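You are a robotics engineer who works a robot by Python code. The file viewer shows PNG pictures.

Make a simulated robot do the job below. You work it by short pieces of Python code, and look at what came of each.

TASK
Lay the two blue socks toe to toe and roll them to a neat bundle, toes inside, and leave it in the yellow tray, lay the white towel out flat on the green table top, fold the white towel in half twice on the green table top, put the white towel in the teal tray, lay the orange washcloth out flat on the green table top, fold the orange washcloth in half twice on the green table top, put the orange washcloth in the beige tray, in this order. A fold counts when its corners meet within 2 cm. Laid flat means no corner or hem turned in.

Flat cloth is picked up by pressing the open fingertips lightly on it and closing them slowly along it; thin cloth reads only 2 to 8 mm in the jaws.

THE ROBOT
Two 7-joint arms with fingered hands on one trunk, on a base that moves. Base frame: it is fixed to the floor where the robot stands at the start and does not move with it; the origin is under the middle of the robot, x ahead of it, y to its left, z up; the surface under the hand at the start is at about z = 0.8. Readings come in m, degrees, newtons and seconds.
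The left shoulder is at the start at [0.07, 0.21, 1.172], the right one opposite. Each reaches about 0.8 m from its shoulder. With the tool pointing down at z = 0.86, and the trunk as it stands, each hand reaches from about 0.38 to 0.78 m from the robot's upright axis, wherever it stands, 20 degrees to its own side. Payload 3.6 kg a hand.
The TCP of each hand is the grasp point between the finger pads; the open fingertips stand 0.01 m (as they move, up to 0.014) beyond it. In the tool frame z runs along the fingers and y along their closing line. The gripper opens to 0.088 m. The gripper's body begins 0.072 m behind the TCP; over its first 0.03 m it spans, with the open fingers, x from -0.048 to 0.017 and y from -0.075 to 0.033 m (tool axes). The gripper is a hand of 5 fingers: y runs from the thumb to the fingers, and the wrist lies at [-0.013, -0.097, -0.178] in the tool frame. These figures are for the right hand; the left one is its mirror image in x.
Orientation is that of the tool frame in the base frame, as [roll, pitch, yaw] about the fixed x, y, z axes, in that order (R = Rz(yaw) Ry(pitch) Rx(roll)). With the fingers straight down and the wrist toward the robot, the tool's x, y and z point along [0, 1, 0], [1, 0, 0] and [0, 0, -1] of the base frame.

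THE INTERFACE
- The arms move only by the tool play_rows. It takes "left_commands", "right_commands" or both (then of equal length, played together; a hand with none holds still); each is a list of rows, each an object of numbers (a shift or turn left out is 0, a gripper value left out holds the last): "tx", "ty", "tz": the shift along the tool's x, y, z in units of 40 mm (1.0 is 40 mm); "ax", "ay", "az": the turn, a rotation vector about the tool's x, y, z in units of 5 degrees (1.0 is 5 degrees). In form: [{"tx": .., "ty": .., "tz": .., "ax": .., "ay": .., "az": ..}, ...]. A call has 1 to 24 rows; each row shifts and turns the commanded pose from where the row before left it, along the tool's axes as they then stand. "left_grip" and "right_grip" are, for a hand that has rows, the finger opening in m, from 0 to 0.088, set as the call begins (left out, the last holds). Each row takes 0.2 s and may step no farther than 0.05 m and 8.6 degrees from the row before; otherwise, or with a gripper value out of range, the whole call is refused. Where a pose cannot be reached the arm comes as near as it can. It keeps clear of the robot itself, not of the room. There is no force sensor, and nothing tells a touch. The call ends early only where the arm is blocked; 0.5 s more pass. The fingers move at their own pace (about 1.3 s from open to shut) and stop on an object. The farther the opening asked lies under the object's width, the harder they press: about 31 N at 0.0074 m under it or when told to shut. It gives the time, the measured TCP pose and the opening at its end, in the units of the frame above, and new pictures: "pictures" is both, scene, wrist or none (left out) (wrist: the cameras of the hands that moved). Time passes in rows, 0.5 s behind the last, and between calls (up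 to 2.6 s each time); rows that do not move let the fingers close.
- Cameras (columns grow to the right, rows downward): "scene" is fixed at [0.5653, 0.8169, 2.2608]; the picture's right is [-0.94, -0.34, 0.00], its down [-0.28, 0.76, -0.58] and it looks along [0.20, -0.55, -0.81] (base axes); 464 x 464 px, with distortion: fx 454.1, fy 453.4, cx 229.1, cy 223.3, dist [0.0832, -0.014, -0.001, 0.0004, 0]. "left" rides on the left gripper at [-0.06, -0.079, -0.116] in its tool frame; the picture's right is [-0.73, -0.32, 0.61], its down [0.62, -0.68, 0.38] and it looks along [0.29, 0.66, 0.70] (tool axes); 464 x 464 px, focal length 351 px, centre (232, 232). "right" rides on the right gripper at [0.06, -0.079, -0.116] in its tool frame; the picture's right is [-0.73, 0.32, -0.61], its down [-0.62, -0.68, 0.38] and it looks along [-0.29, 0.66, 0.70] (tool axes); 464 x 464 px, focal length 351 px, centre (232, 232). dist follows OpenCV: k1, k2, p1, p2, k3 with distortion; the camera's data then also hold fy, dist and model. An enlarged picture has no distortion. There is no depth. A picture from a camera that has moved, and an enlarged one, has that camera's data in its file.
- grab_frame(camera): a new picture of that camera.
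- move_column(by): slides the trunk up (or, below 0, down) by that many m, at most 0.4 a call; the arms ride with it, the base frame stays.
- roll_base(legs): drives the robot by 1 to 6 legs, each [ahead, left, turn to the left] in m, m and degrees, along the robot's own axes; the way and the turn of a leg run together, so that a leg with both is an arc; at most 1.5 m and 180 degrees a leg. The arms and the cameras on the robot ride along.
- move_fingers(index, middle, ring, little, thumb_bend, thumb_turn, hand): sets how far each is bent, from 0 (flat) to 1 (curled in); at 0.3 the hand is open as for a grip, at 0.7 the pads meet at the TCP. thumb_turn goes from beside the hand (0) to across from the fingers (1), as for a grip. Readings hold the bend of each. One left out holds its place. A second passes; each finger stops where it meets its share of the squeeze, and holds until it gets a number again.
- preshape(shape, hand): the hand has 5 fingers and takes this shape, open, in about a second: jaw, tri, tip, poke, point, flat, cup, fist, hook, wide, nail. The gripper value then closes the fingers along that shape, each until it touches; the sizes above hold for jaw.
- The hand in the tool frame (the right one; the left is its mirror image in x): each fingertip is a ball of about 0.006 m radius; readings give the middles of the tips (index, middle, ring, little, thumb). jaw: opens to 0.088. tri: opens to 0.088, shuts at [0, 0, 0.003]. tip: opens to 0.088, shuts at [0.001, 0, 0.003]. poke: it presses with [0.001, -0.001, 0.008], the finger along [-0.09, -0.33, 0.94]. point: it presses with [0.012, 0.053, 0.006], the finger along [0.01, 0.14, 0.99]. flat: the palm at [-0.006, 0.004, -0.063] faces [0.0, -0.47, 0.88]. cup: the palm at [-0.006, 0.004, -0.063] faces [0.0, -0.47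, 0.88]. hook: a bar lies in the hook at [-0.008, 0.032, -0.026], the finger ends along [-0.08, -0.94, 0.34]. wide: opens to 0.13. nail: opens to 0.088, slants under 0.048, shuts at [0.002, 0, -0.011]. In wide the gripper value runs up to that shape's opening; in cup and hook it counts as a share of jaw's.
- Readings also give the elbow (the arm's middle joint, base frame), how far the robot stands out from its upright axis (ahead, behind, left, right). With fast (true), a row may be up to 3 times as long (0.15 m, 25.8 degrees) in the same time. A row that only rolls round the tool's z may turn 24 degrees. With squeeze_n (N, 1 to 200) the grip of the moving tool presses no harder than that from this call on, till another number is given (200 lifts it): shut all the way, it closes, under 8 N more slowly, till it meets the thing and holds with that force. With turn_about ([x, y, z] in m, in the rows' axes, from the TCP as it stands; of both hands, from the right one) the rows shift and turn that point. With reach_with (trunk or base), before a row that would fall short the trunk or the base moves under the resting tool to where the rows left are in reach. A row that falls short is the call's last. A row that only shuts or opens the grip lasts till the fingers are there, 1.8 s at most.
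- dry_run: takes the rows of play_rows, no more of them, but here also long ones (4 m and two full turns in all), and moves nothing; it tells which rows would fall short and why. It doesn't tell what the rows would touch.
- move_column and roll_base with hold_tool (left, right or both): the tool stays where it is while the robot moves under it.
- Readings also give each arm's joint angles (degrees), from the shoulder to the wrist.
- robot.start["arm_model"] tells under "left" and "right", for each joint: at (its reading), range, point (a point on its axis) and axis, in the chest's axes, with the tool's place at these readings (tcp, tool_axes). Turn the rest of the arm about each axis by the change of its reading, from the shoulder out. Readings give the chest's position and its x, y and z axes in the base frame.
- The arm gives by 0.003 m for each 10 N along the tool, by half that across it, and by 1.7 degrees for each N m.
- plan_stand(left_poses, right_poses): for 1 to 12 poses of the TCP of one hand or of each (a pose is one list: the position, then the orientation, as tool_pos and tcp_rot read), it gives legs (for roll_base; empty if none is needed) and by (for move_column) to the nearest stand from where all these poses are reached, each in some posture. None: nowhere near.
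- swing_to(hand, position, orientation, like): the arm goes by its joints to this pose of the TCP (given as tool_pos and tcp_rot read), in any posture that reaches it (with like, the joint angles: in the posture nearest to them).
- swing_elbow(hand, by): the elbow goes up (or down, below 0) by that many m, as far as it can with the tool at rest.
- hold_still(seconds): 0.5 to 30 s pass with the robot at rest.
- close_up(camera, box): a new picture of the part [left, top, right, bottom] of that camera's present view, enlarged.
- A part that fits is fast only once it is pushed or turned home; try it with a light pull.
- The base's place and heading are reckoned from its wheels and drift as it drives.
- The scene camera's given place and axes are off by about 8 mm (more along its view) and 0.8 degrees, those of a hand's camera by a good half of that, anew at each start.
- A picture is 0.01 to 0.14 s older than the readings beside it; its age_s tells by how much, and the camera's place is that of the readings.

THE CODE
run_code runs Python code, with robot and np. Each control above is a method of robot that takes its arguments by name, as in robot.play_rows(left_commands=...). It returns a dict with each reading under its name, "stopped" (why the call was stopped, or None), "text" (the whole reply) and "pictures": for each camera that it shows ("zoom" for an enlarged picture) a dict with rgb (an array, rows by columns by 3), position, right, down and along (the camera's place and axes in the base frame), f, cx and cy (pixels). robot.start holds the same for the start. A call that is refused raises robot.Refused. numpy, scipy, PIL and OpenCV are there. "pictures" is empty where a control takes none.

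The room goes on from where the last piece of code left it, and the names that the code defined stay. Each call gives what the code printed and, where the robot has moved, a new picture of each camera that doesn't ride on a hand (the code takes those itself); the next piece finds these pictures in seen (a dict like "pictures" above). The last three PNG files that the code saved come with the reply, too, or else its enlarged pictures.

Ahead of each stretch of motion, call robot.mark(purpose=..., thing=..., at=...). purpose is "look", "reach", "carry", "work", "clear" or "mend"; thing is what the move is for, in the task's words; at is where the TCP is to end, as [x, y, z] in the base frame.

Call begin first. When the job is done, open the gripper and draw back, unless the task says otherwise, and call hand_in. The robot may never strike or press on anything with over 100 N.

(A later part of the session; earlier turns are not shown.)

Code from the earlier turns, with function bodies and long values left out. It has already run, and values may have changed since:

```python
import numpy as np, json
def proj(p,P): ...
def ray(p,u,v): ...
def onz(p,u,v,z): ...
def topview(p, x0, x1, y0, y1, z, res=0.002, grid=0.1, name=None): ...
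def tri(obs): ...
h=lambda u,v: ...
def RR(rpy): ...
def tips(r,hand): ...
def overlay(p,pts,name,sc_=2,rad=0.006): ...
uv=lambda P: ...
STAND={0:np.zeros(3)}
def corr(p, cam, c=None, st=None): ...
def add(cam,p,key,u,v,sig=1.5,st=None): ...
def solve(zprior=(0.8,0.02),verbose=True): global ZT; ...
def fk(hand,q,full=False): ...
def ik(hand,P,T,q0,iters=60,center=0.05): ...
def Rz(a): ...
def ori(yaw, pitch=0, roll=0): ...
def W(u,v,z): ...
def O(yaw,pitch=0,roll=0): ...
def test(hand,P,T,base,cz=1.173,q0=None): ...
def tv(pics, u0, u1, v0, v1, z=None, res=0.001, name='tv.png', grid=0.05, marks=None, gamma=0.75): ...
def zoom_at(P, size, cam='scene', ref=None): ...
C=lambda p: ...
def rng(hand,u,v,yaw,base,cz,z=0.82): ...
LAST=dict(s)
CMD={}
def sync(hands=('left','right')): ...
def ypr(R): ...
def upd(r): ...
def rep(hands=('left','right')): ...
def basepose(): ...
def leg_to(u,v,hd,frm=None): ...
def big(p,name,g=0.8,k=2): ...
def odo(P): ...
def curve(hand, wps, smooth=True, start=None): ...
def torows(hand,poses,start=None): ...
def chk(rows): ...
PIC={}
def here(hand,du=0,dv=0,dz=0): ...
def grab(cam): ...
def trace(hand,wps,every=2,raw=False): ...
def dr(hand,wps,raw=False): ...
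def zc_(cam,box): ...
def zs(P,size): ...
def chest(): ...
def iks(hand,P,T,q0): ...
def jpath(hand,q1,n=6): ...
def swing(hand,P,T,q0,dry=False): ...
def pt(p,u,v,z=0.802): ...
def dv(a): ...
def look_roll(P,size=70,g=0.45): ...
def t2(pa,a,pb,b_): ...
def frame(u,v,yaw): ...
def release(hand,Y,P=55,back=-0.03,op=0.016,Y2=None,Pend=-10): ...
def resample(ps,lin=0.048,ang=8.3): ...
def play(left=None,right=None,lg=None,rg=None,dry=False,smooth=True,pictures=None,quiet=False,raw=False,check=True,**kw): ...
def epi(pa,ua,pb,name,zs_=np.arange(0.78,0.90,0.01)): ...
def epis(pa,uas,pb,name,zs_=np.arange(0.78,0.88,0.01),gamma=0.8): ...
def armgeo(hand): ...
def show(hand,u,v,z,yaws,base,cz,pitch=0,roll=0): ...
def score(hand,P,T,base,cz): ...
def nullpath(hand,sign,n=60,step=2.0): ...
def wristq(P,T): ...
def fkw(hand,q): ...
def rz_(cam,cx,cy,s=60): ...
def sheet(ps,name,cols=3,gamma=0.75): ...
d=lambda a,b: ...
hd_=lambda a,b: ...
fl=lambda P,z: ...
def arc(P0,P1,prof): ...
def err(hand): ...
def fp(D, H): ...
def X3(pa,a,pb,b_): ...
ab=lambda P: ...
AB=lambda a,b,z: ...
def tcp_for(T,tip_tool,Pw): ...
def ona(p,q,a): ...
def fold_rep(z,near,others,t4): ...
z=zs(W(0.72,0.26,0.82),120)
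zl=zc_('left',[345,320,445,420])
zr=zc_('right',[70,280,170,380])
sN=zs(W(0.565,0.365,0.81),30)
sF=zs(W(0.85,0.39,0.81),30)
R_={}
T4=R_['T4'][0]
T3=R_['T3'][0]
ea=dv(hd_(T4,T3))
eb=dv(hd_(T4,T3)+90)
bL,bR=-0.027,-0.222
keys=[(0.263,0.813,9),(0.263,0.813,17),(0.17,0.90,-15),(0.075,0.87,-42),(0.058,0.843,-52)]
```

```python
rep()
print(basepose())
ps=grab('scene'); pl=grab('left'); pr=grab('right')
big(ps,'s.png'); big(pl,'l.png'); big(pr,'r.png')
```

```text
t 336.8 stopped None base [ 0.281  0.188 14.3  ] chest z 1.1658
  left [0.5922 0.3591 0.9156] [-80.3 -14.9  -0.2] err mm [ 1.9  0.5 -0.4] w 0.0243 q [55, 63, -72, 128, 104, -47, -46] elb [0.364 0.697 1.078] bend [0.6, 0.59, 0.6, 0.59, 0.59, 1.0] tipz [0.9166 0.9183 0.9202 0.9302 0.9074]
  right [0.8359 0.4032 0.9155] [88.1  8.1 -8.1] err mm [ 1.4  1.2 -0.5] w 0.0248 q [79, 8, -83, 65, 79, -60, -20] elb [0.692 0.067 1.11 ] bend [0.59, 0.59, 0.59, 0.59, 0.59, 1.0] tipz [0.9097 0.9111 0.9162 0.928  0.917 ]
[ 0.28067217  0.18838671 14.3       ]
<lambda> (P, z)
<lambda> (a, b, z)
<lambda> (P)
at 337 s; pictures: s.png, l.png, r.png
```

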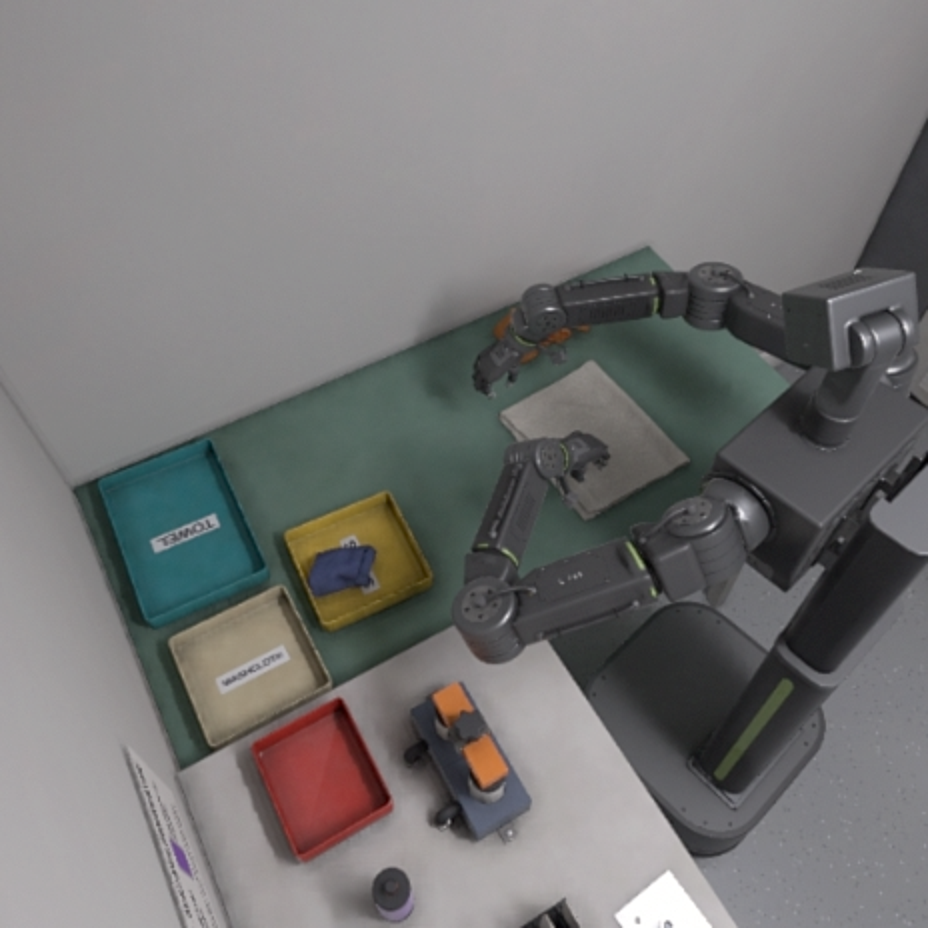

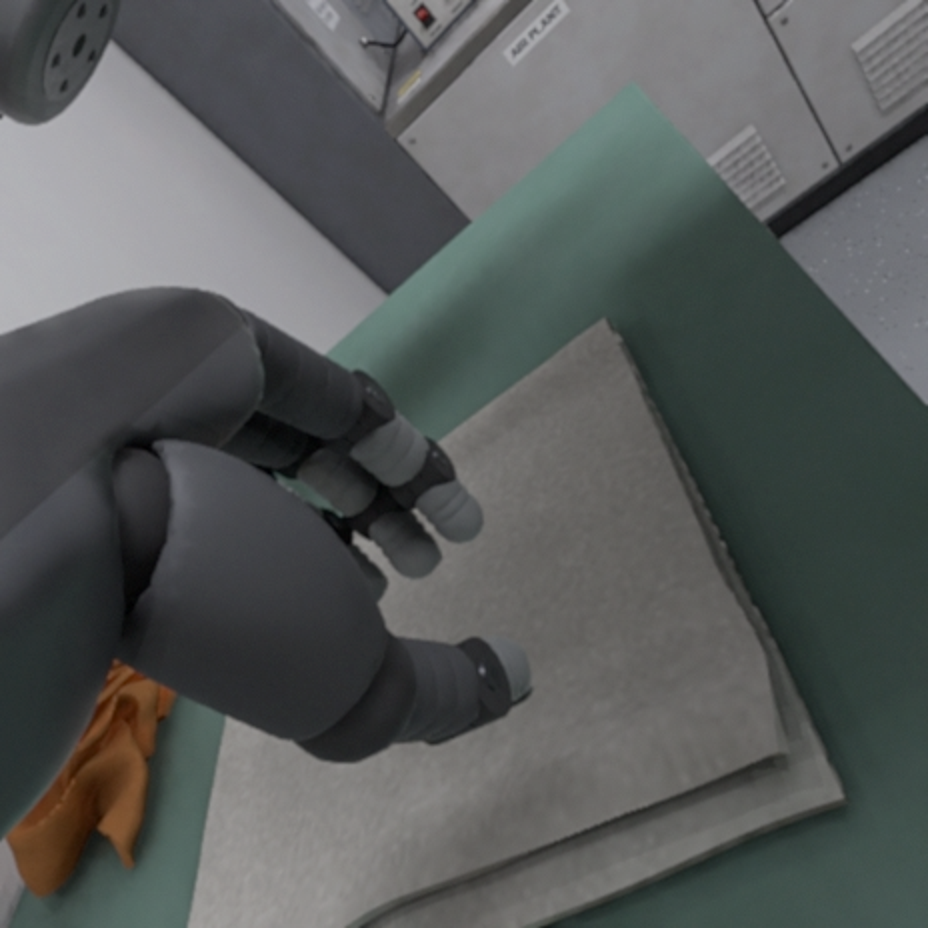

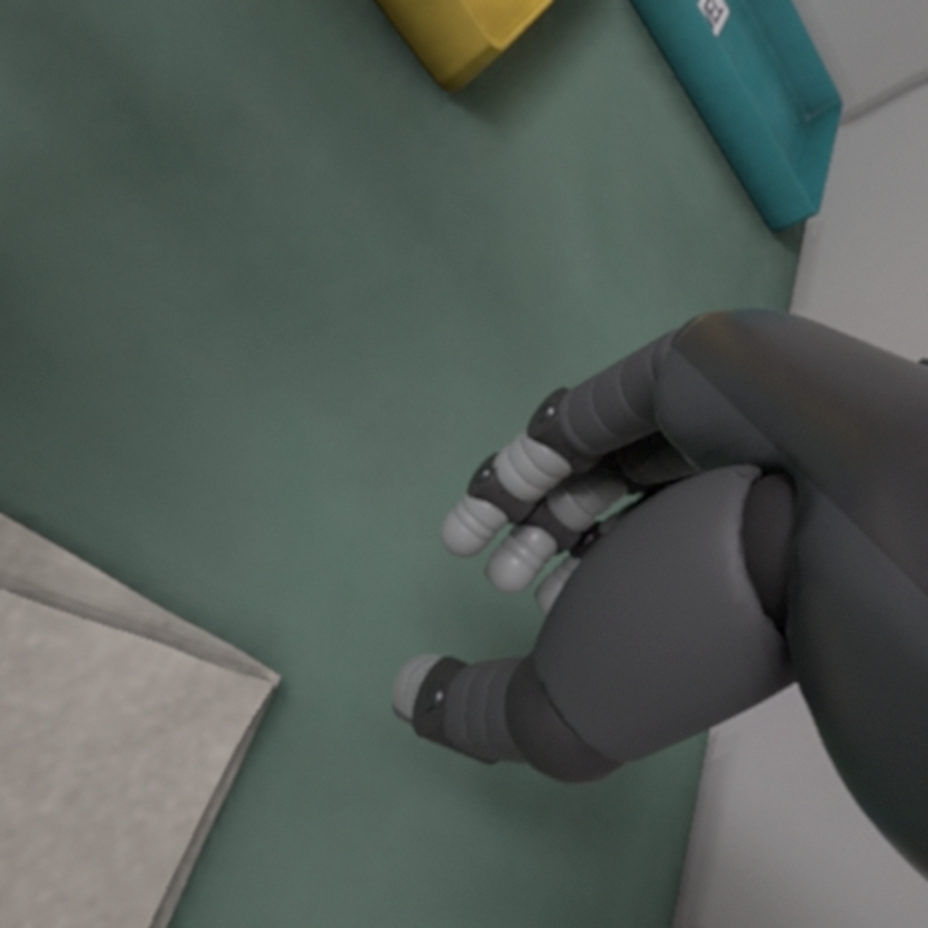

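```python
z=zs(AB(0.15,-0.12,0.805),0.0) if False else None
print(T4,T3,uv(T4),uv(T3),ea,eb)
tv([ps],0.5,1.12,0.0,0.5,z=0.807,res=0.00075,name='tv.png')
```

```text
[ 0.6748 -0.0705  0.8061] [ 0.9068 -0.2447  0.8113] [0.562 0.38  0.806] [0.852 0.395 0.811] [ 0.79968466 -0.60042023  0.        ] [0.60042023 0.79968466 0.        ]
at 337 s; pictures: tv.png
```

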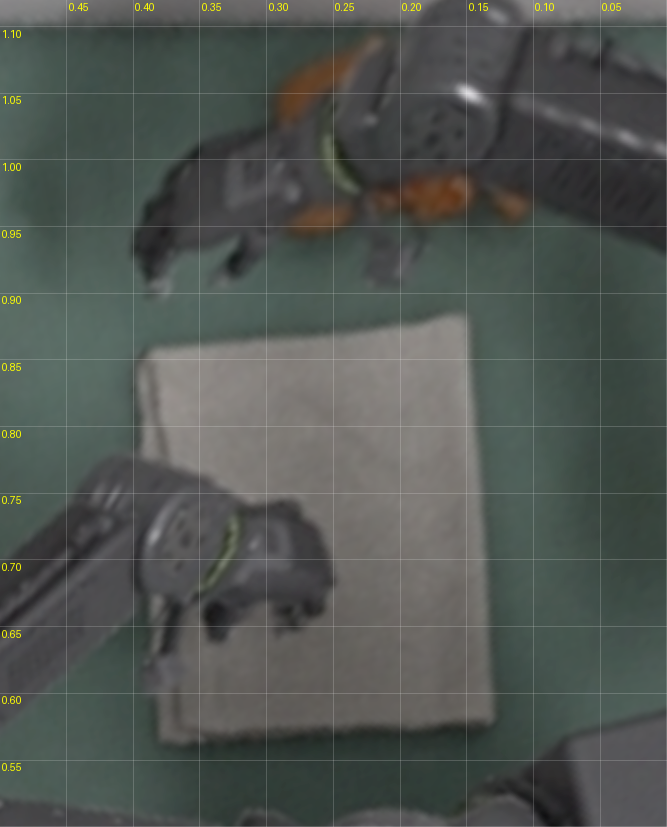

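```python
keys=[(0.268,0.813,9),(0.268,0.813,17),(0.17,0.90,-15),(0.075,0.87,-42),(0.058,0.843,-50)]
for base in [(0.18,0.24,3),(0.20,0.24,3),(0.22,0.24,3)]:
  for cz in (1.166,1.12):
    out=[]
    for hd,b,yw in(('left',-0.027,3),('right',-0.215,3)):
        out.append([(int(s[0]),round(s[1],3)) for s in [score(hd,AB(a+(0.008 if hd=='right' else 0),b,z),O(yw,p),base,cz) for a,z,p in keys]])
    print(base,cz,out)
HL=AB(0.266,-0.027,0.865);HR=AB(0.274,-0.215,0.865)
wl=[(2,here('left',0.005,0.003,0.0),O(-72,-13)),(6,AB(0.13,-0.012,0.91),O(-35,-3)),(6,HL,O(3,9))]
wr=[(6,AB(0.285,-0.13,0.915),O(48,6,-6)),(6,HR+W(0,0,0.008),O(6,9)),(2,HR,O(3,9))]
trace('left',wl);trace('right',wr)
play(left=wl,right=wr,dry=True)
```

```text
(0.18, 0.24, 3) 1.166 [[(37, np.float64(0.556)), (47, np.float64(0.58)), (52, np.float64(0.386)), (75, np.float64(0.325)), (77, np.float64(0.352))], [(37, np.float64(0.563)), (48, np.float64(0.587)), (50, np.float64(0.393)), (72, np.float64(0.329)), (74, np.float64(0.355))]]
(0.18, 0.24, 3) 1.12 [[(40, np.float64(0.545)), (50, np.float64(0.569)), (52, np.float64(0.375)), (83, np.float64(0.295)), (85, np.float64(0.317))], [(41, np.float64(0.552)), (51, np.float64(0.577)), (50, np.float64(0.381)), (81, np.float64(0.299)), (83, np.float64(0.32))]]
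(0.2, 0.24, 3) 1.166 [[(36, np.float64(0.538)), (44, np.float64(0.561)), (55, np.float64(0.368)), (72, np.float64(0.313)), (80, np.float64(0.342))], [(36, np.float64(0.545)), (45, np.float64(0.568)), (53, np.float64(0.375)), (70, np.float64(0.317)), (78, np.float64(0.345))]]
(0.2, 0.24, 3) 1.12 [[(40, np.float64(0.525)), (47, np.float64(0.55)), (54, np.float64(0.356)), (87, np.float64(0.281)), (89, np.float64(0.305))], [(40, np.float64(0.533)), (48, np.float64(0.558)), (53, np.float64(0.363)), (84, np.float64(0.285)), (87, np.float64(0.309))]]
(0.22, 0.24, 3) 1.166 [[(36, np.float64(0.519)), (42, np.float64(0.542)), (58, np.float64(0.35)), (75, np.float64(0.301)), (77, np.float64(0.333))], [(36, np.float64(0.526)), (43, np.float64(0.55)), (57, np.float64(0.357)), (73, np.float64(0.305)), (82, np.float64(0.336))]]
(0.22, 0.24, 3) 1.12 [[(39, np.float64(0.506)), (46, np.float64(0.531)), (57, np.float64(0.337)), (90, np.float64(0.268)), (94, np.float64(0.295))], [(39, np.float64(0.514)), (46, np.float64(0.538)), (56, np.float64(0.344)), (88, np.float64(0.273)), (91, np.float64(0.299))]]
2 [ 56.  64. -73. 132.  93. -43. -31.] 0.0 0.0 elb [0.361 0.702 1.083] wr [0.566 0.493 1.067]
4 [ 57.  63. -73. 133.  78. -44.  -9.] 0.0 0.0 elb [0.37  0.7   1.082] wr [0.565 0.482 1.074]
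6 [ 59.  58. -73. 130.  65. -50.  10.] 0.0 0.0 elb [0.395 0.69  1.075] wr [0.585 0.467 1.079]
8 [ 63.  51. -76. 125.  56. -57.  26.] 0.0 0.0 elb [0.43  0.674 1.073] wr [0.613 0.446 1.082]
10 [ 70.  44. -82. 116.  52. -61.  40.] 0.0 0.0 elb [0.471 0.653 1.085] wr [0.652 0.424 1.081]
12 [ 77.  35. -91. 103.  53. -63.  53.] 0.0 0.0 elb [0.513 0.622 1.104] wr [0.702 0.401 1.071]
14 [ 81.  23. -97.  85.  58. -63.  61.] 0.0 0.0 elb [0.554 0.574 1.116] wr [0.761 0.376 1.056]
2 [ 81.  18. -88.  78.  75. -57.  -1.] 0.0 0.0 elb [0.703 0.011 1.123] wr [0.813 0.282 1.104]
4 [ 83.  26. -92.  86.  69. -57.  17.] 0.0 0.0 elb [ 0.703 -0.03   1.132] wr [0.806 0.242 1.103]
6 [ 85.  32. -95.  93.  63. -59.  34.] 0.0 0.0 elb [ 0.698 -0.061  1.141] wr [0.797 0.212 1.102]
8 [ 86.  37. -98.  98.  60. -61.  50.] 0.0 0.0 elb [ 0.692 -0.086  1.146] wr [0.789 0.185 1.094]
10 [  87.   40. -101.  101.   57.  -64.   65.] 0.0 0.0 elb [ 0.686 -0.105  1.146] wr [0.783 0.163 1.077]
12 [  88.   40. -105.  101.   56.  -66.   80.] 0.0 0.0 elb [ 0.686 -0.103  1.149] wr [0.781 0.16  1.064]
14 [  88.   39. -108.  100.   56.  -66.   85.] 0.0 0.0 elb [ 0.689 -0.098  1.15 ] wr [0.78  0.164 1.056]
14 rows: every row is in reach
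at 337 s; pictures: scene
```

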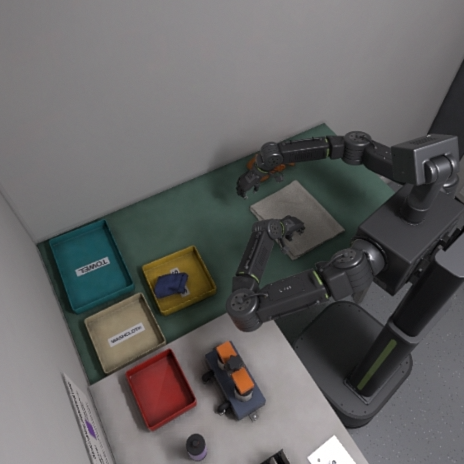

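```python
robot.mark(purpose="reach",thing="white towel",at=[float(x) for x in AB(0.266,-0.027,0.813)])
r=play(left=wl,right=wr,lg=0.05,rg=0.05)
r=upd(robot.roll_base(legs=[leg_to(0.19,0.24,3)],hold_tool='both'));print(r['text'][:300]);sync();STAND[4]=STAND[3].copy();cur_stand=4
rep()
pl=grab('left'); pr=grab('right'); ps=grab('scene')
big(pl,'l.png'); big(pr,'r.png'); big(ps,'s.png')
print(np.array(LAST['left_fingertips']),np.array(LAST['right_fingertips']))
```

```text
t 340.7 stopped None base [ 0.281  0.188 14.3  ] chest z 1.1673
  left [0.8302 0.3667 0.8661] [ 2.8  9.  -0.1] err mm [ 0.9 -0.4  1.1] w 0.0496 q [70, 23, -81, 86, 49, -72, 53] elb [0.536 0.569 1.07 ] bend [0.48, 0.47, 0.48, 0.47, 0.47, 1.0] tipz [0.859  0.8583 0.8616 0.8704 0.8682]
  right [0.8484 0.1803 0.8634] [2.8 8.9 0. ] err mm [ 0.9  0.4 -1.6] w 0.0497 q [79, 40, -95, 100, 51, -73, 80] elb [ 0.681 -0.107  1.114] bend [0.47, 0.47, 0.47, 0.47, 0.48, 1.0] tipz [0.8557 0.8561 0.8579 0.8683 0.8658]
time: 343.6
left_tool_pos: [0.8714, -0.2493, 0.8654]
left_tcp_rot: [-170.7, 0.1, 52.6]
left_width: 0.0496
left_shape: jaw
left_bend: [0.48, 0.47, 0.48, 0.47, 0.47, 1.0]
left_fingertips: [[-0.0049, 0.0308, 0.0023], [0.0094, 0.0307, 0.003], [0.0248, 0.0313, -0.0004], [0.036, 0.0328, -0.0096], [0.0, -0
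t 343.6 stopped None base [0.184 0.24  3.   ] chest z 1.1681
  left [0.8278 0.3692 0.8654] [ 2.6  9.3 -0.1] err mm [0. 0. 0.] w 0.0496 q [72, 21, -79, 68, 52, -68, 49] elb [0.523 0.554 1.083] bend [0.48, 0.47, 0.48, 0.47, 0.47, 1.0] tipz [0.8582 0.8575 0.8607 0.8695 0.8676]
  right [0.8467 0.182  0.863 ] [ 3.   8.8 -0.1] err mm [0. 0. 0.] w 0.0497 q [79, 20, -92, 64, 60, -61, 53] elb [ 0.562 -0.027  1.11 ] bend [0.47, 0.47, 0.47, 0.47, 0.48, 1.0] tipz [0.8553 0.8557 0.8575 0.868  0.8654]
[[-0.0049  0.0308  0.0023]
 [ 0.0094  0.0307  0.003 ]
 [ 0.0248  0.0313 -0.0004]
 [ 0.036   0.0328 -0.0096]
 [ 0.     -0.0316  0.0029]] [[ 0.0049  0.0308  0.003 ]
 [-0.0109  0.0314  0.0025]
 [-0.023   0.0314  0.0007]
 [-0.0354  0.0334 -0.0102]
 [-0.0003 -0.0309  0.0024]]
at 344 s; pictures: scene, l.png, r.png, s.png
```

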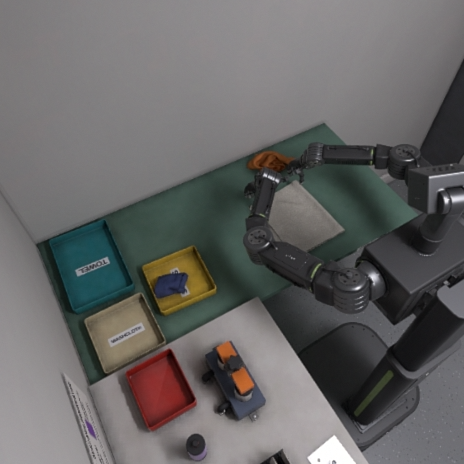

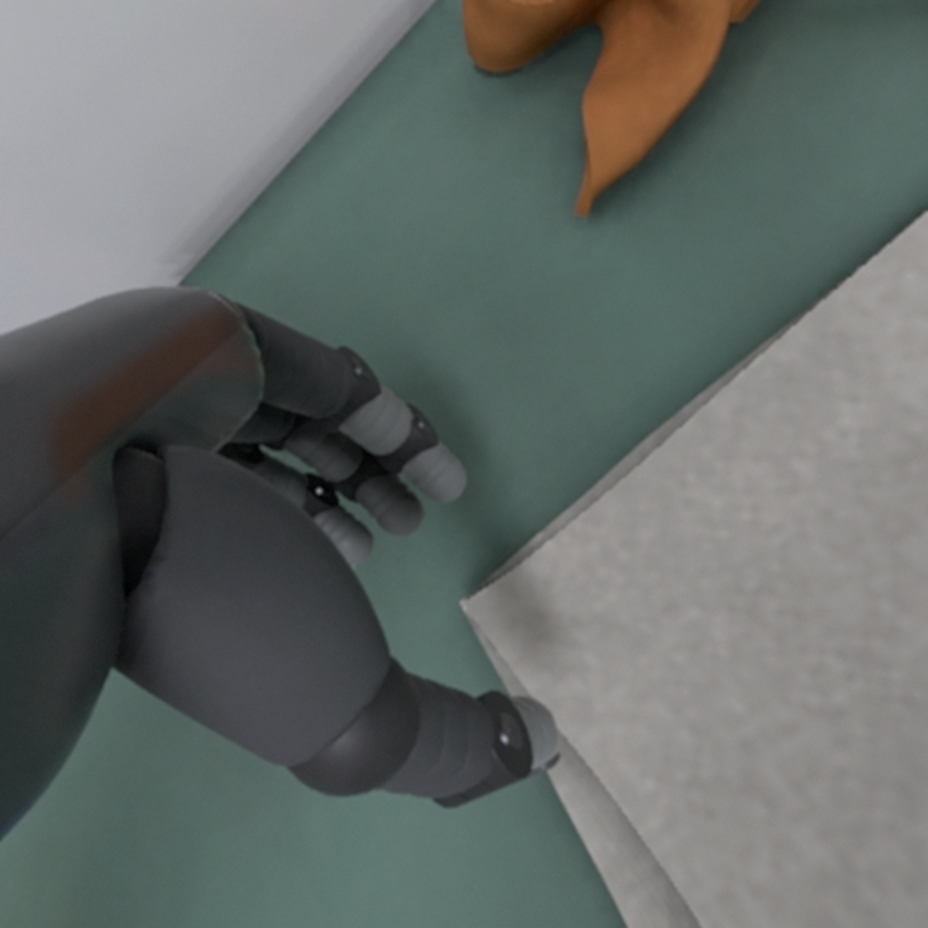

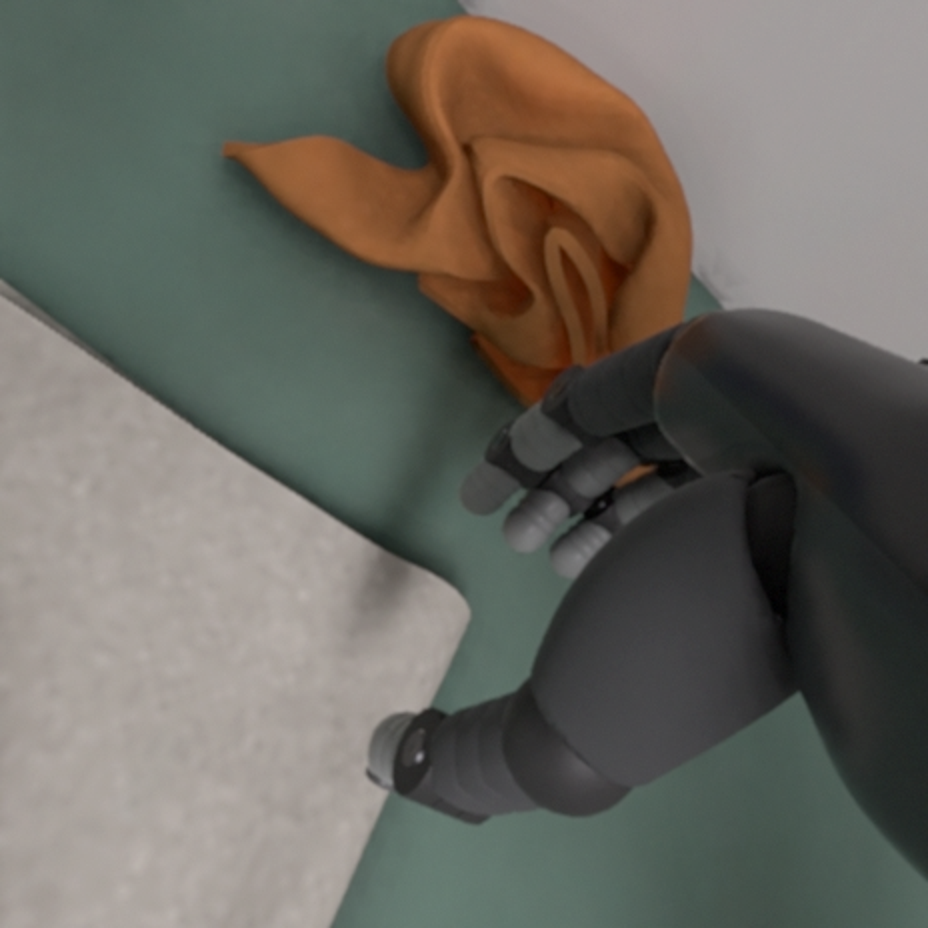

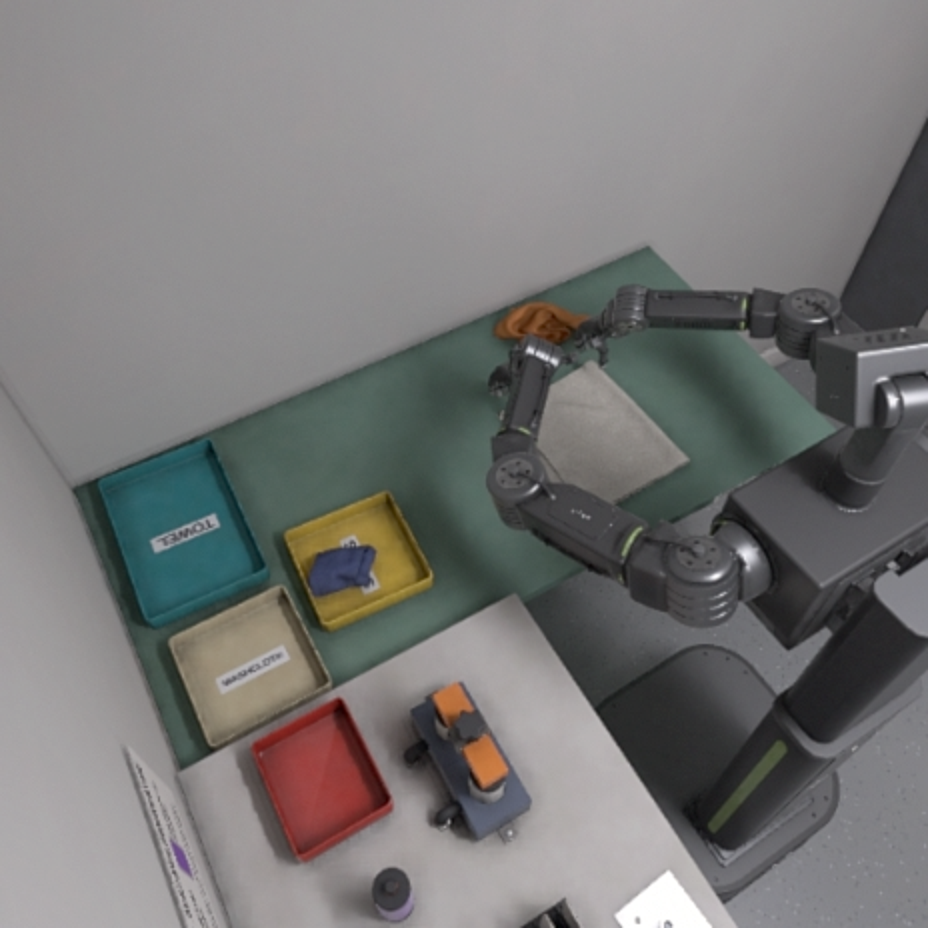

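```python
PWr,PWl,PWs=pr,pl,ps
def P2(p,u,v,z): return onz(p,*h(u,v),z)
for nm,p,u,v,z in [('L corner',pl,461,602,0.812),('L up',pl,560,530,0.811),('L low',pl,600,482,0.805),('L up',pl,700,410,0.811),('L mid',pl,900,232,0.811),
                   ('R',pr,470,610,0.812),('R',pr,450,585,0.818),('R',pr,380,547,0.816),('R',pr,200,432,0.811),('R',pr,20,300,0.811),('R fold',pr,430,705,0.809),('R fold',pr,335,920,0.809)]:
    print(nm,np.round(ab(P2(p,u,v,z)),4))
for hd in('left','right'): print(hd,[np.round(ab(t),4) for t in tips(LAST,hd)])
print(X3(pl,h(760,345),pr,h(120,372)))
Pw1,e=X3(pl,h(583,214),pr,h(224,151));print('w1',uv(Pw1),e)
```

```text
L corner [2.881e-01 7.000e-04 8.120e-01]
L up [ 0.2869 -0.0365  0.811 ]
L low [ 0.2937 -0.0526  0.805 ]
L up [ 0.289  -0.0863  0.811 ]
L mid [ 0.2929 -0.1483  0.811 ]
R [ 0.2977 -0.2403  0.812 ]
R [ 0.2972 -0.2282  0.818 ]
R [ 0.2944 -0.2052  0.816 ]
R [ 0.2918 -0.1499  0.811 ]
R [ 0.2912 -0.1004  0.811 ]
R fold [ 0.2689 -0.2432  0.809 ]
R fold [ 0.2145 -0.2446  0.809 ]
left [array([ 0.2946, -0.0301,  0.8582]), array([ 0.2945, -0.0158,  0.8575]), array([ 2.957e-01, -4.000e-04,  8.607e-01]), array([0.2988, 0.0108, 0.8695]), array([ 0.2329, -0.0247,  0.8676])]
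right [array([ 0.3033, -0.208 ,  0.8553]), array([ 0.304 , -0.2238,  0.8557]), array([ 0.3042, -0.2359,  0.8575]), array([ 0.3078, -0.2483,  0.868 ]), array([ 0.2424, -0.2131,  0.8654])]
(array([ 0.8621, -0.3571,  0.747 ]), 0.0022)
w1 [0.946 0.3   0.798] 0.0006
at 344 s; pictures: none, as the robot has not moved
```

```python
def pin_pose(hand,a_th,b,z_th,z_f,w,yaw=3):
    half=w/2+0.0062
    p=np.degrees(np.arcsin(min(0.33,(z_th-z_f)/(2*half))))
    T=O(yaw,p)
    return tcp_for(T,[0,-half,0.003],AB(a_th,b,z_th)),T,p
PL,TL,p=pin_pose('left',0.2395,-0.027,0.8145,0.8052,0.05);PR,TR_,p=pin_pose('right',0.2445,-0.215,0.8145,0.8052,0.05)
print(ab(PL),ab(PR),p)
r=play(left=[(3,PL+W(0,0,0.012),TL),(3,PL,TL),(1,PL,TL)],right=[(3,PR+W(0,0,0.012),TR_),(3,PR,TR_),(1,PR,TR_)],pictures='wrist')
for hd in('left','right'): print(hd,[np.round(ab(t),4) for t in tips(LAST,hd)])
big(PIC['left'],'l.png');big(PIC['right'],'r.png')
```

```text
(0.2708, -0.0271, 0.8128) (0.2758, -0.2151, 0.8128) 8.57120811954281
t 345.2 stopped None base [0.184 0.24  3.   ] chest z 1.1686
  left [0.8335 0.3662 0.8144] [3.1 8.6 0. ] err mm [-0.6 -1.1  1.6] w 0.0493 q [68, 18, -80, 60, 49, -62, 49] elb [0.52  0.534 1.054] bend [0.48, 0.48, 0.48, 0.47, 0.47, 1.0] tipz [0.8075 0.8068 0.8101 0.819  0.8163]
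  right [0.8483 0.1805 0.8152] [ 2.9  8.6 -0.3] err mm [-0.9  0.6  2.4] w 0.0497 q [74, 17, -93, 57, 58, -56, 51] elb [ 0.559 -0.015  1.084] bend [0.47, 0.47, 0.47, 0.47, 0.48, 1.0] tipz [0.8076 0.8081 0.8099 0.8205 0.8174]
left [array([ 0.3002, -0.0331,  0.8075]), array([ 0.3   , -0.0188,  0.8068]), array([ 0.3011, -0.0034,  0.8101]), array([0.304 , 0.0078, 0.819 ]), array([ 0.2384, -0.0282,  0.8163])]
right [array([ 0.3049, -0.2096,  0.8076]), array([ 0.3055, -0.2254,  0.8081]), array([ 0.3058, -0.2375,  0.8099]), array([ 0.3093, -0.2499,  0.8205]), array([ 0.244 , -0.2146,  0.8174])]
at 345 s; pictures: scene, l.png, r.png
```

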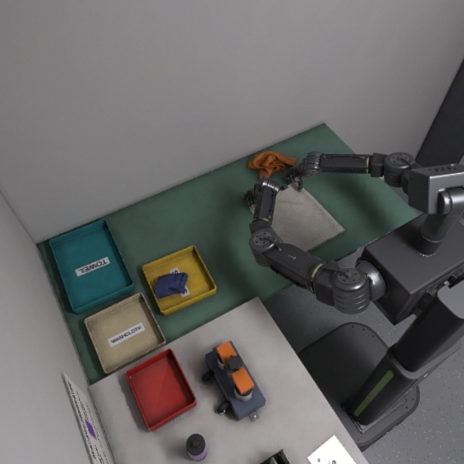

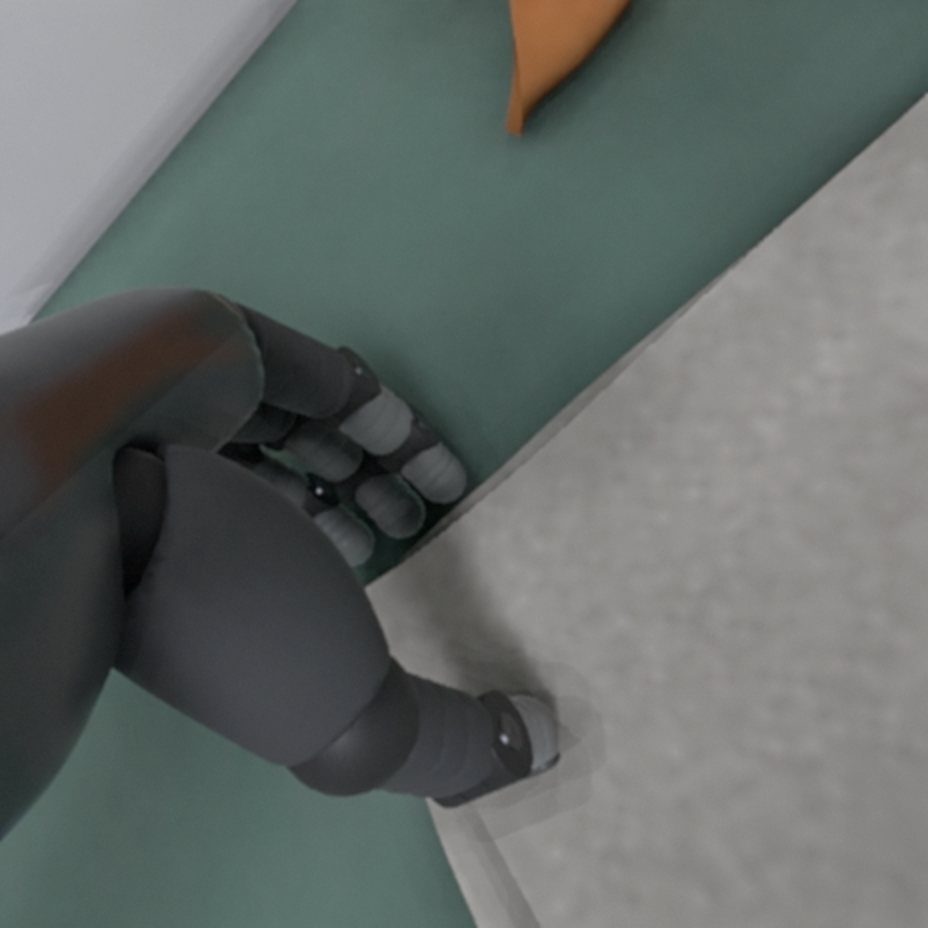

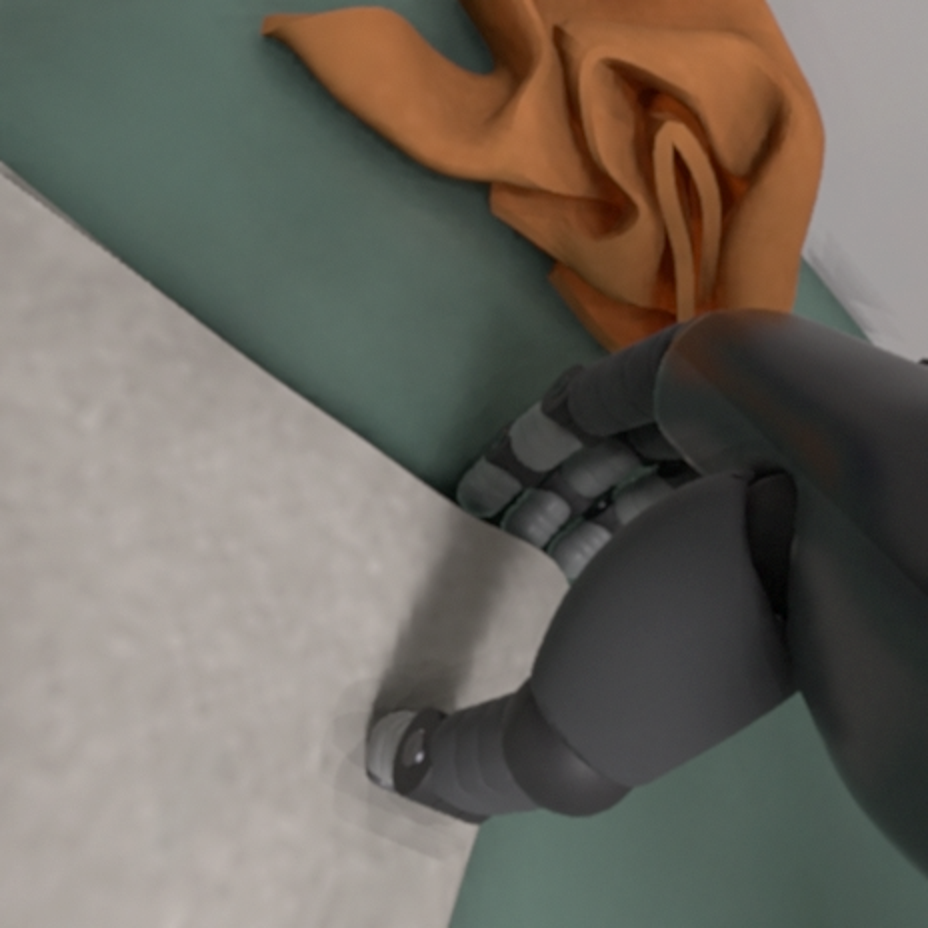

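```python
PL,TL,p=pin_pose('left',0.2395,-0.027,0.8148,0.8037,0.03);PR,TR_,p=pin_pose('right',0.2445,-0.215,0.8148,0.8032,0.03)
print(p)
r=play(left=[(4,PL,TL)],right=[(4,PR,TR_)],lg=0.03,rg=0.03,squeeze_n=7,pictures='wrist')
for hd in('left','right'): print(hd,[np.round(ab(t),4) for t in tips(LAST,hd)])
big(PIC['left'],'l.png');big(PIC['right'],'r.png')
```

```text
15.877701520616323
t 346.7 stopped None base [0.184 0.24  3.   ] chest z 1.168
  left [0.8246 0.3656 0.8118] [ 3.1 15.1 -0.3] err mm [ 0.6 -1.3 -0.3] w 0.0272 q [68, 15, -78, 55, 55, -66, 43] elb [0.523 0.521 1.06 ] bend [0.61, 0.6, 0.62, 0.62, 0.58, 1.0] tipz [0.8051 0.8039 0.8077 0.8167 0.8155]
  right [0.8397 0.1804 0.8136] [ 2.9 15.9  0.1] err mm [0.5 1.  1.7] w 0.024 q [74, 15, -90, 52, 65, -61, 44] elb [ 5.600e-01 -1.000e-03  1.084e+00] bend [0.61, 0.6, 0.62, 0.63, 0.6, 1.0] tipz [0.8054 0.8061 0.8088 0.819  0.8158]
left [array([ 0.2772, -0.0334,  0.8051]), array([ 0.2762, -0.0196,  0.8039]), array([ 0.2762, -0.0036,  0.8077]), array([0.2803, 0.0081, 0.8167]), array([ 0.2476, -0.029 ,  0.8155])]
right [array([ 0.2816, -0.2091,  0.8054]), array([ 0.2814, -0.2242,  0.8061]), array([ 0.2804, -0.2369,  0.8088]), array([ 0.284 , -0.2495,  0.819 ]), array([ 0.2529, -0.2134,  0.8158])]
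at 347 s; pictures: scene, l.png, r.png
```

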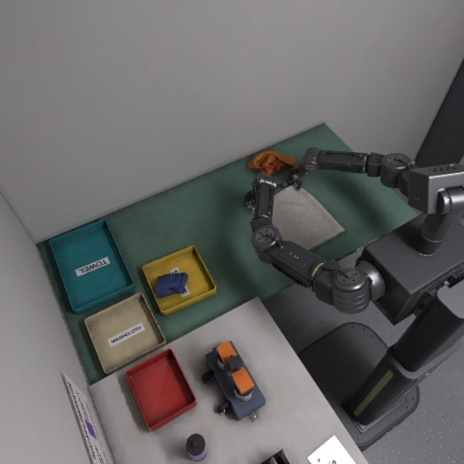

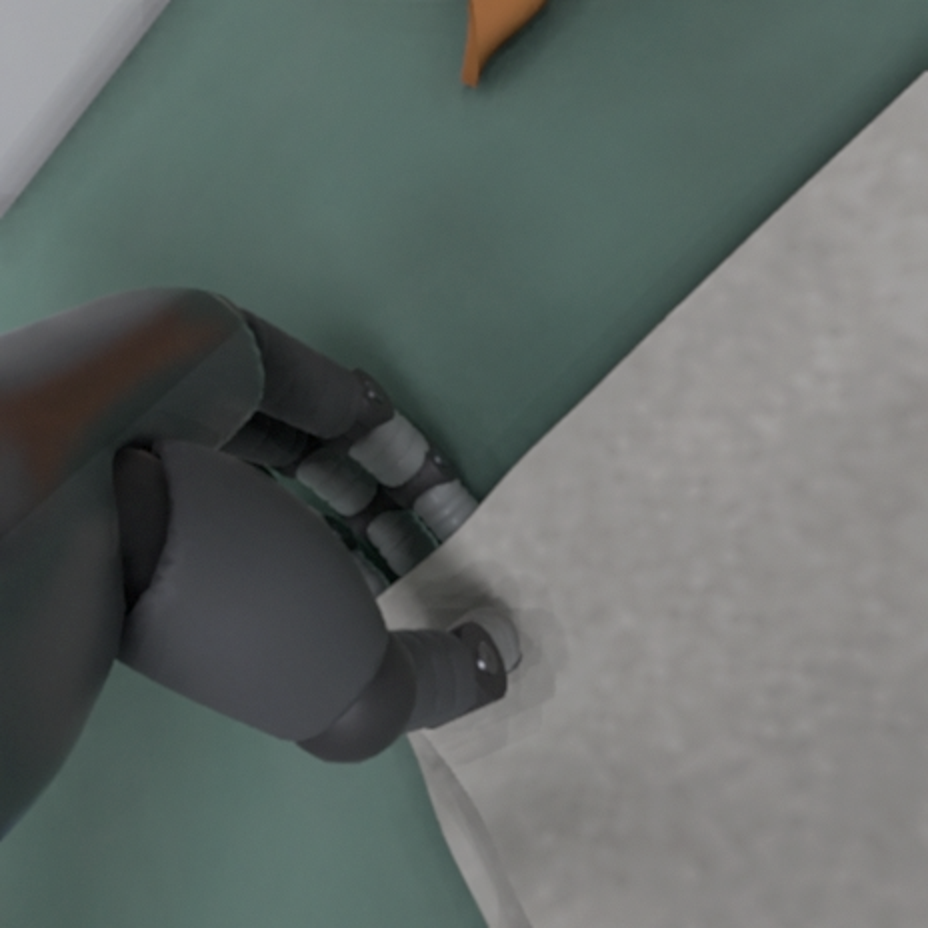

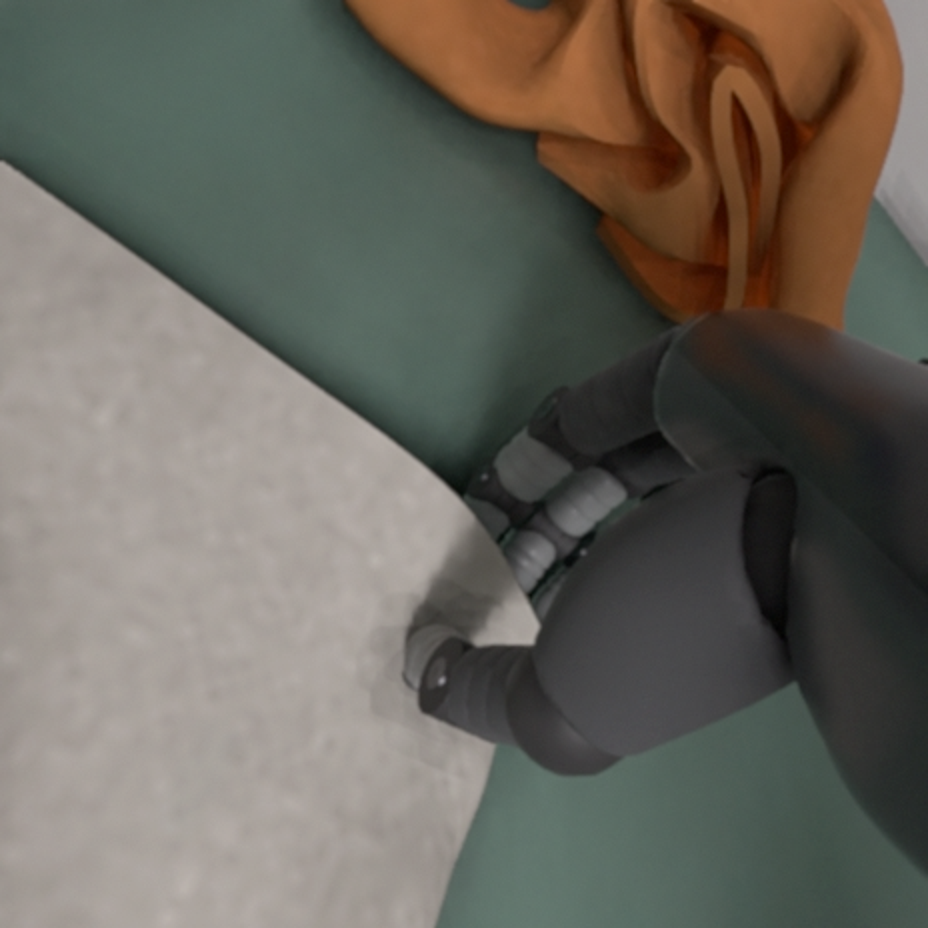

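```python
a=zc_('left',[160,200,300,340]);b=zc_('right',[190,200,330,340]);c=zs(AB(0.27,-0.03,0.81),0.2) if False else zc_('scene',[235,170,315,250])
sheet([a,b,c],'z.png',cols=3,gamma=0.6)
for nm,p,u,v,z in [('L mid',PIC['left'],920,78,0.811),('R mid',PIC['right'],10,165,0.811),('L lowhem',PIC['left'],485,920,0.805),('R fold',PIC['right'],437,920,0.809)]:
    print(nm,np.round(ab(P2(p,u,v,z)),4))
```

```text
L mid [ 0.2838 -0.1523  0.811 ]
R mid [ 0.2812 -0.0991  0.811 ]
L lowhem [0.2077 0.0048 0.805 ]
R fold [ 0.2144 -0.2442  0.809 ]
at 347 s; pictures: z.png
```

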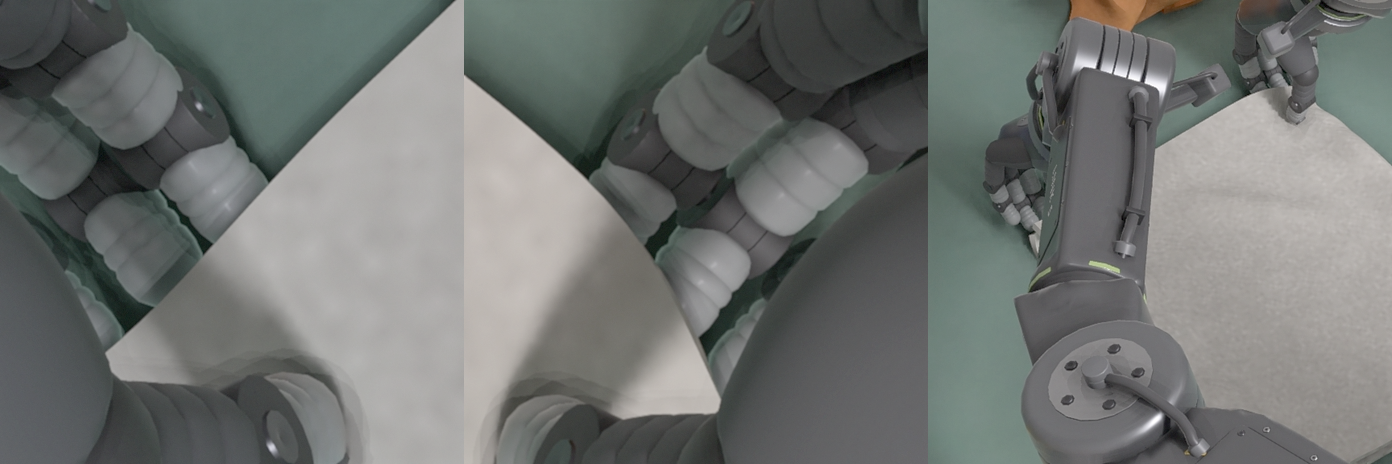

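```python
a=zc_('scene',[243,194,267,218]);b=zc_('scene',[280,165,310,195]);c=zc_('scene',[300,210,355,265]);e=zc_('left',[180,340,304,464])
sheet([a,b,c,e],'z.png',cols=2,gamma=0.6)
ps=grab('scene')
tv([c],0.52,0.64,0.1,0.32,z=0.807,res=0.0003,name='tv.png',grid=0.01)
```

```text
at 347 s; pictures: z.png, tv.png
```

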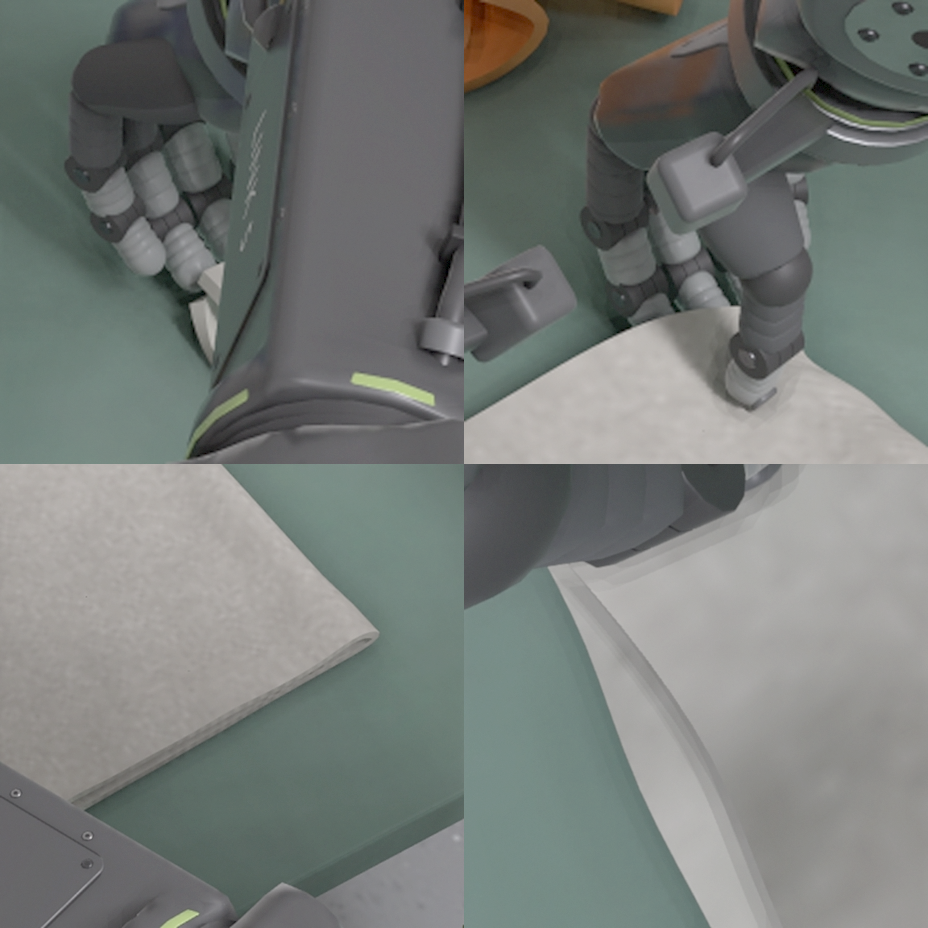

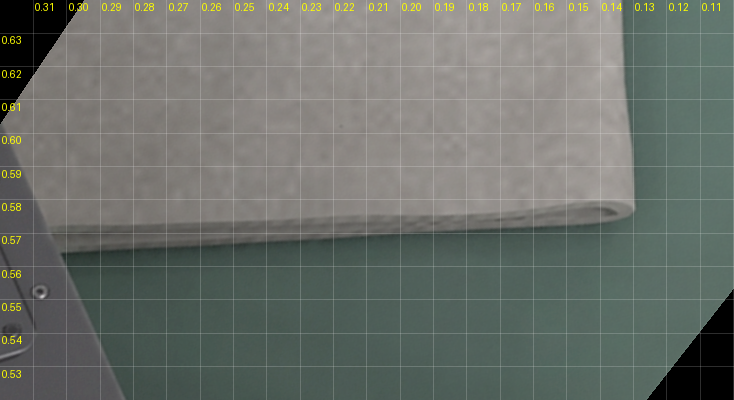

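```python
r=play(left=[(5,here('left',0,0,0.0005),CMD['left'][1])],right=[(5,here('right',0,0,0.0005),CMD['right'][1])],lg=0,rg=0,squeeze_n=7,pictures='wrist')
for hd in('left','right'): print(hd,[np.round(ab(t),4) for t in tips(LAST,hd)])
a=zc_('left',[160,200,300,340]);b=zc_('right',[190,200,330,340]);c=zc_('scene',[243,194,267,218]);e=zc_('scene',[280,165,310,195])
sheet([a,b,c,e],'z.png',cols=2,gamma=0.6)
```

```text
t 349.2 stopped None base [0.184 0.24  3.   ] chest z 1.1681
  left [0.8236 0.3655 0.814 ] [ 3.  15.4  0. ] err mm [-0.4 -1.3  1.4] w 0.0111 q [68, 15, -78, 55, 55, -66, 43] elb [0.526 0.521 1.062] bend [0.67, 0.67, 0.7, 0.7, 0.65, 1.0] tipz [0.8086 0.8082 0.8132 0.8218 0.8152]
  right [0.8395 0.1803 0.8136] [ 2.9 16.  -0.1] err mm [0.3 0.9 1.2] w 0.0121 q [74, 14, -90, 51, 66, -61, 44] elb [ 5.600e-01 -1.000e-03  1.082e+00] bend [0.66, 0.68, 0.7, 0.7, 0.65, 1.0] tipz [0.8077 0.8085 0.8115 0.8205 0.814 ]
left [array([ 0.2692, -0.0339,  0.8086]), array([ 0.2691, -0.0192,  0.8082]), array([ 0.2649, -0.005 ,  0.8132]), array([0.2698, 0.0077, 0.8218]), array([ 0.2512, -0.0291,  0.8152])]
right [array([ 0.2764, -0.2087,  0.8077]), array([ 0.2736, -0.2234,  0.8085]), array([ 0.273 , -0.2373,  0.8115]), array([ 0.2759, -0.2511,  0.8205]), array([ 0.2587, -0.2125,  0.814 ])]
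at 349 s; pictures: scene, z.png
```

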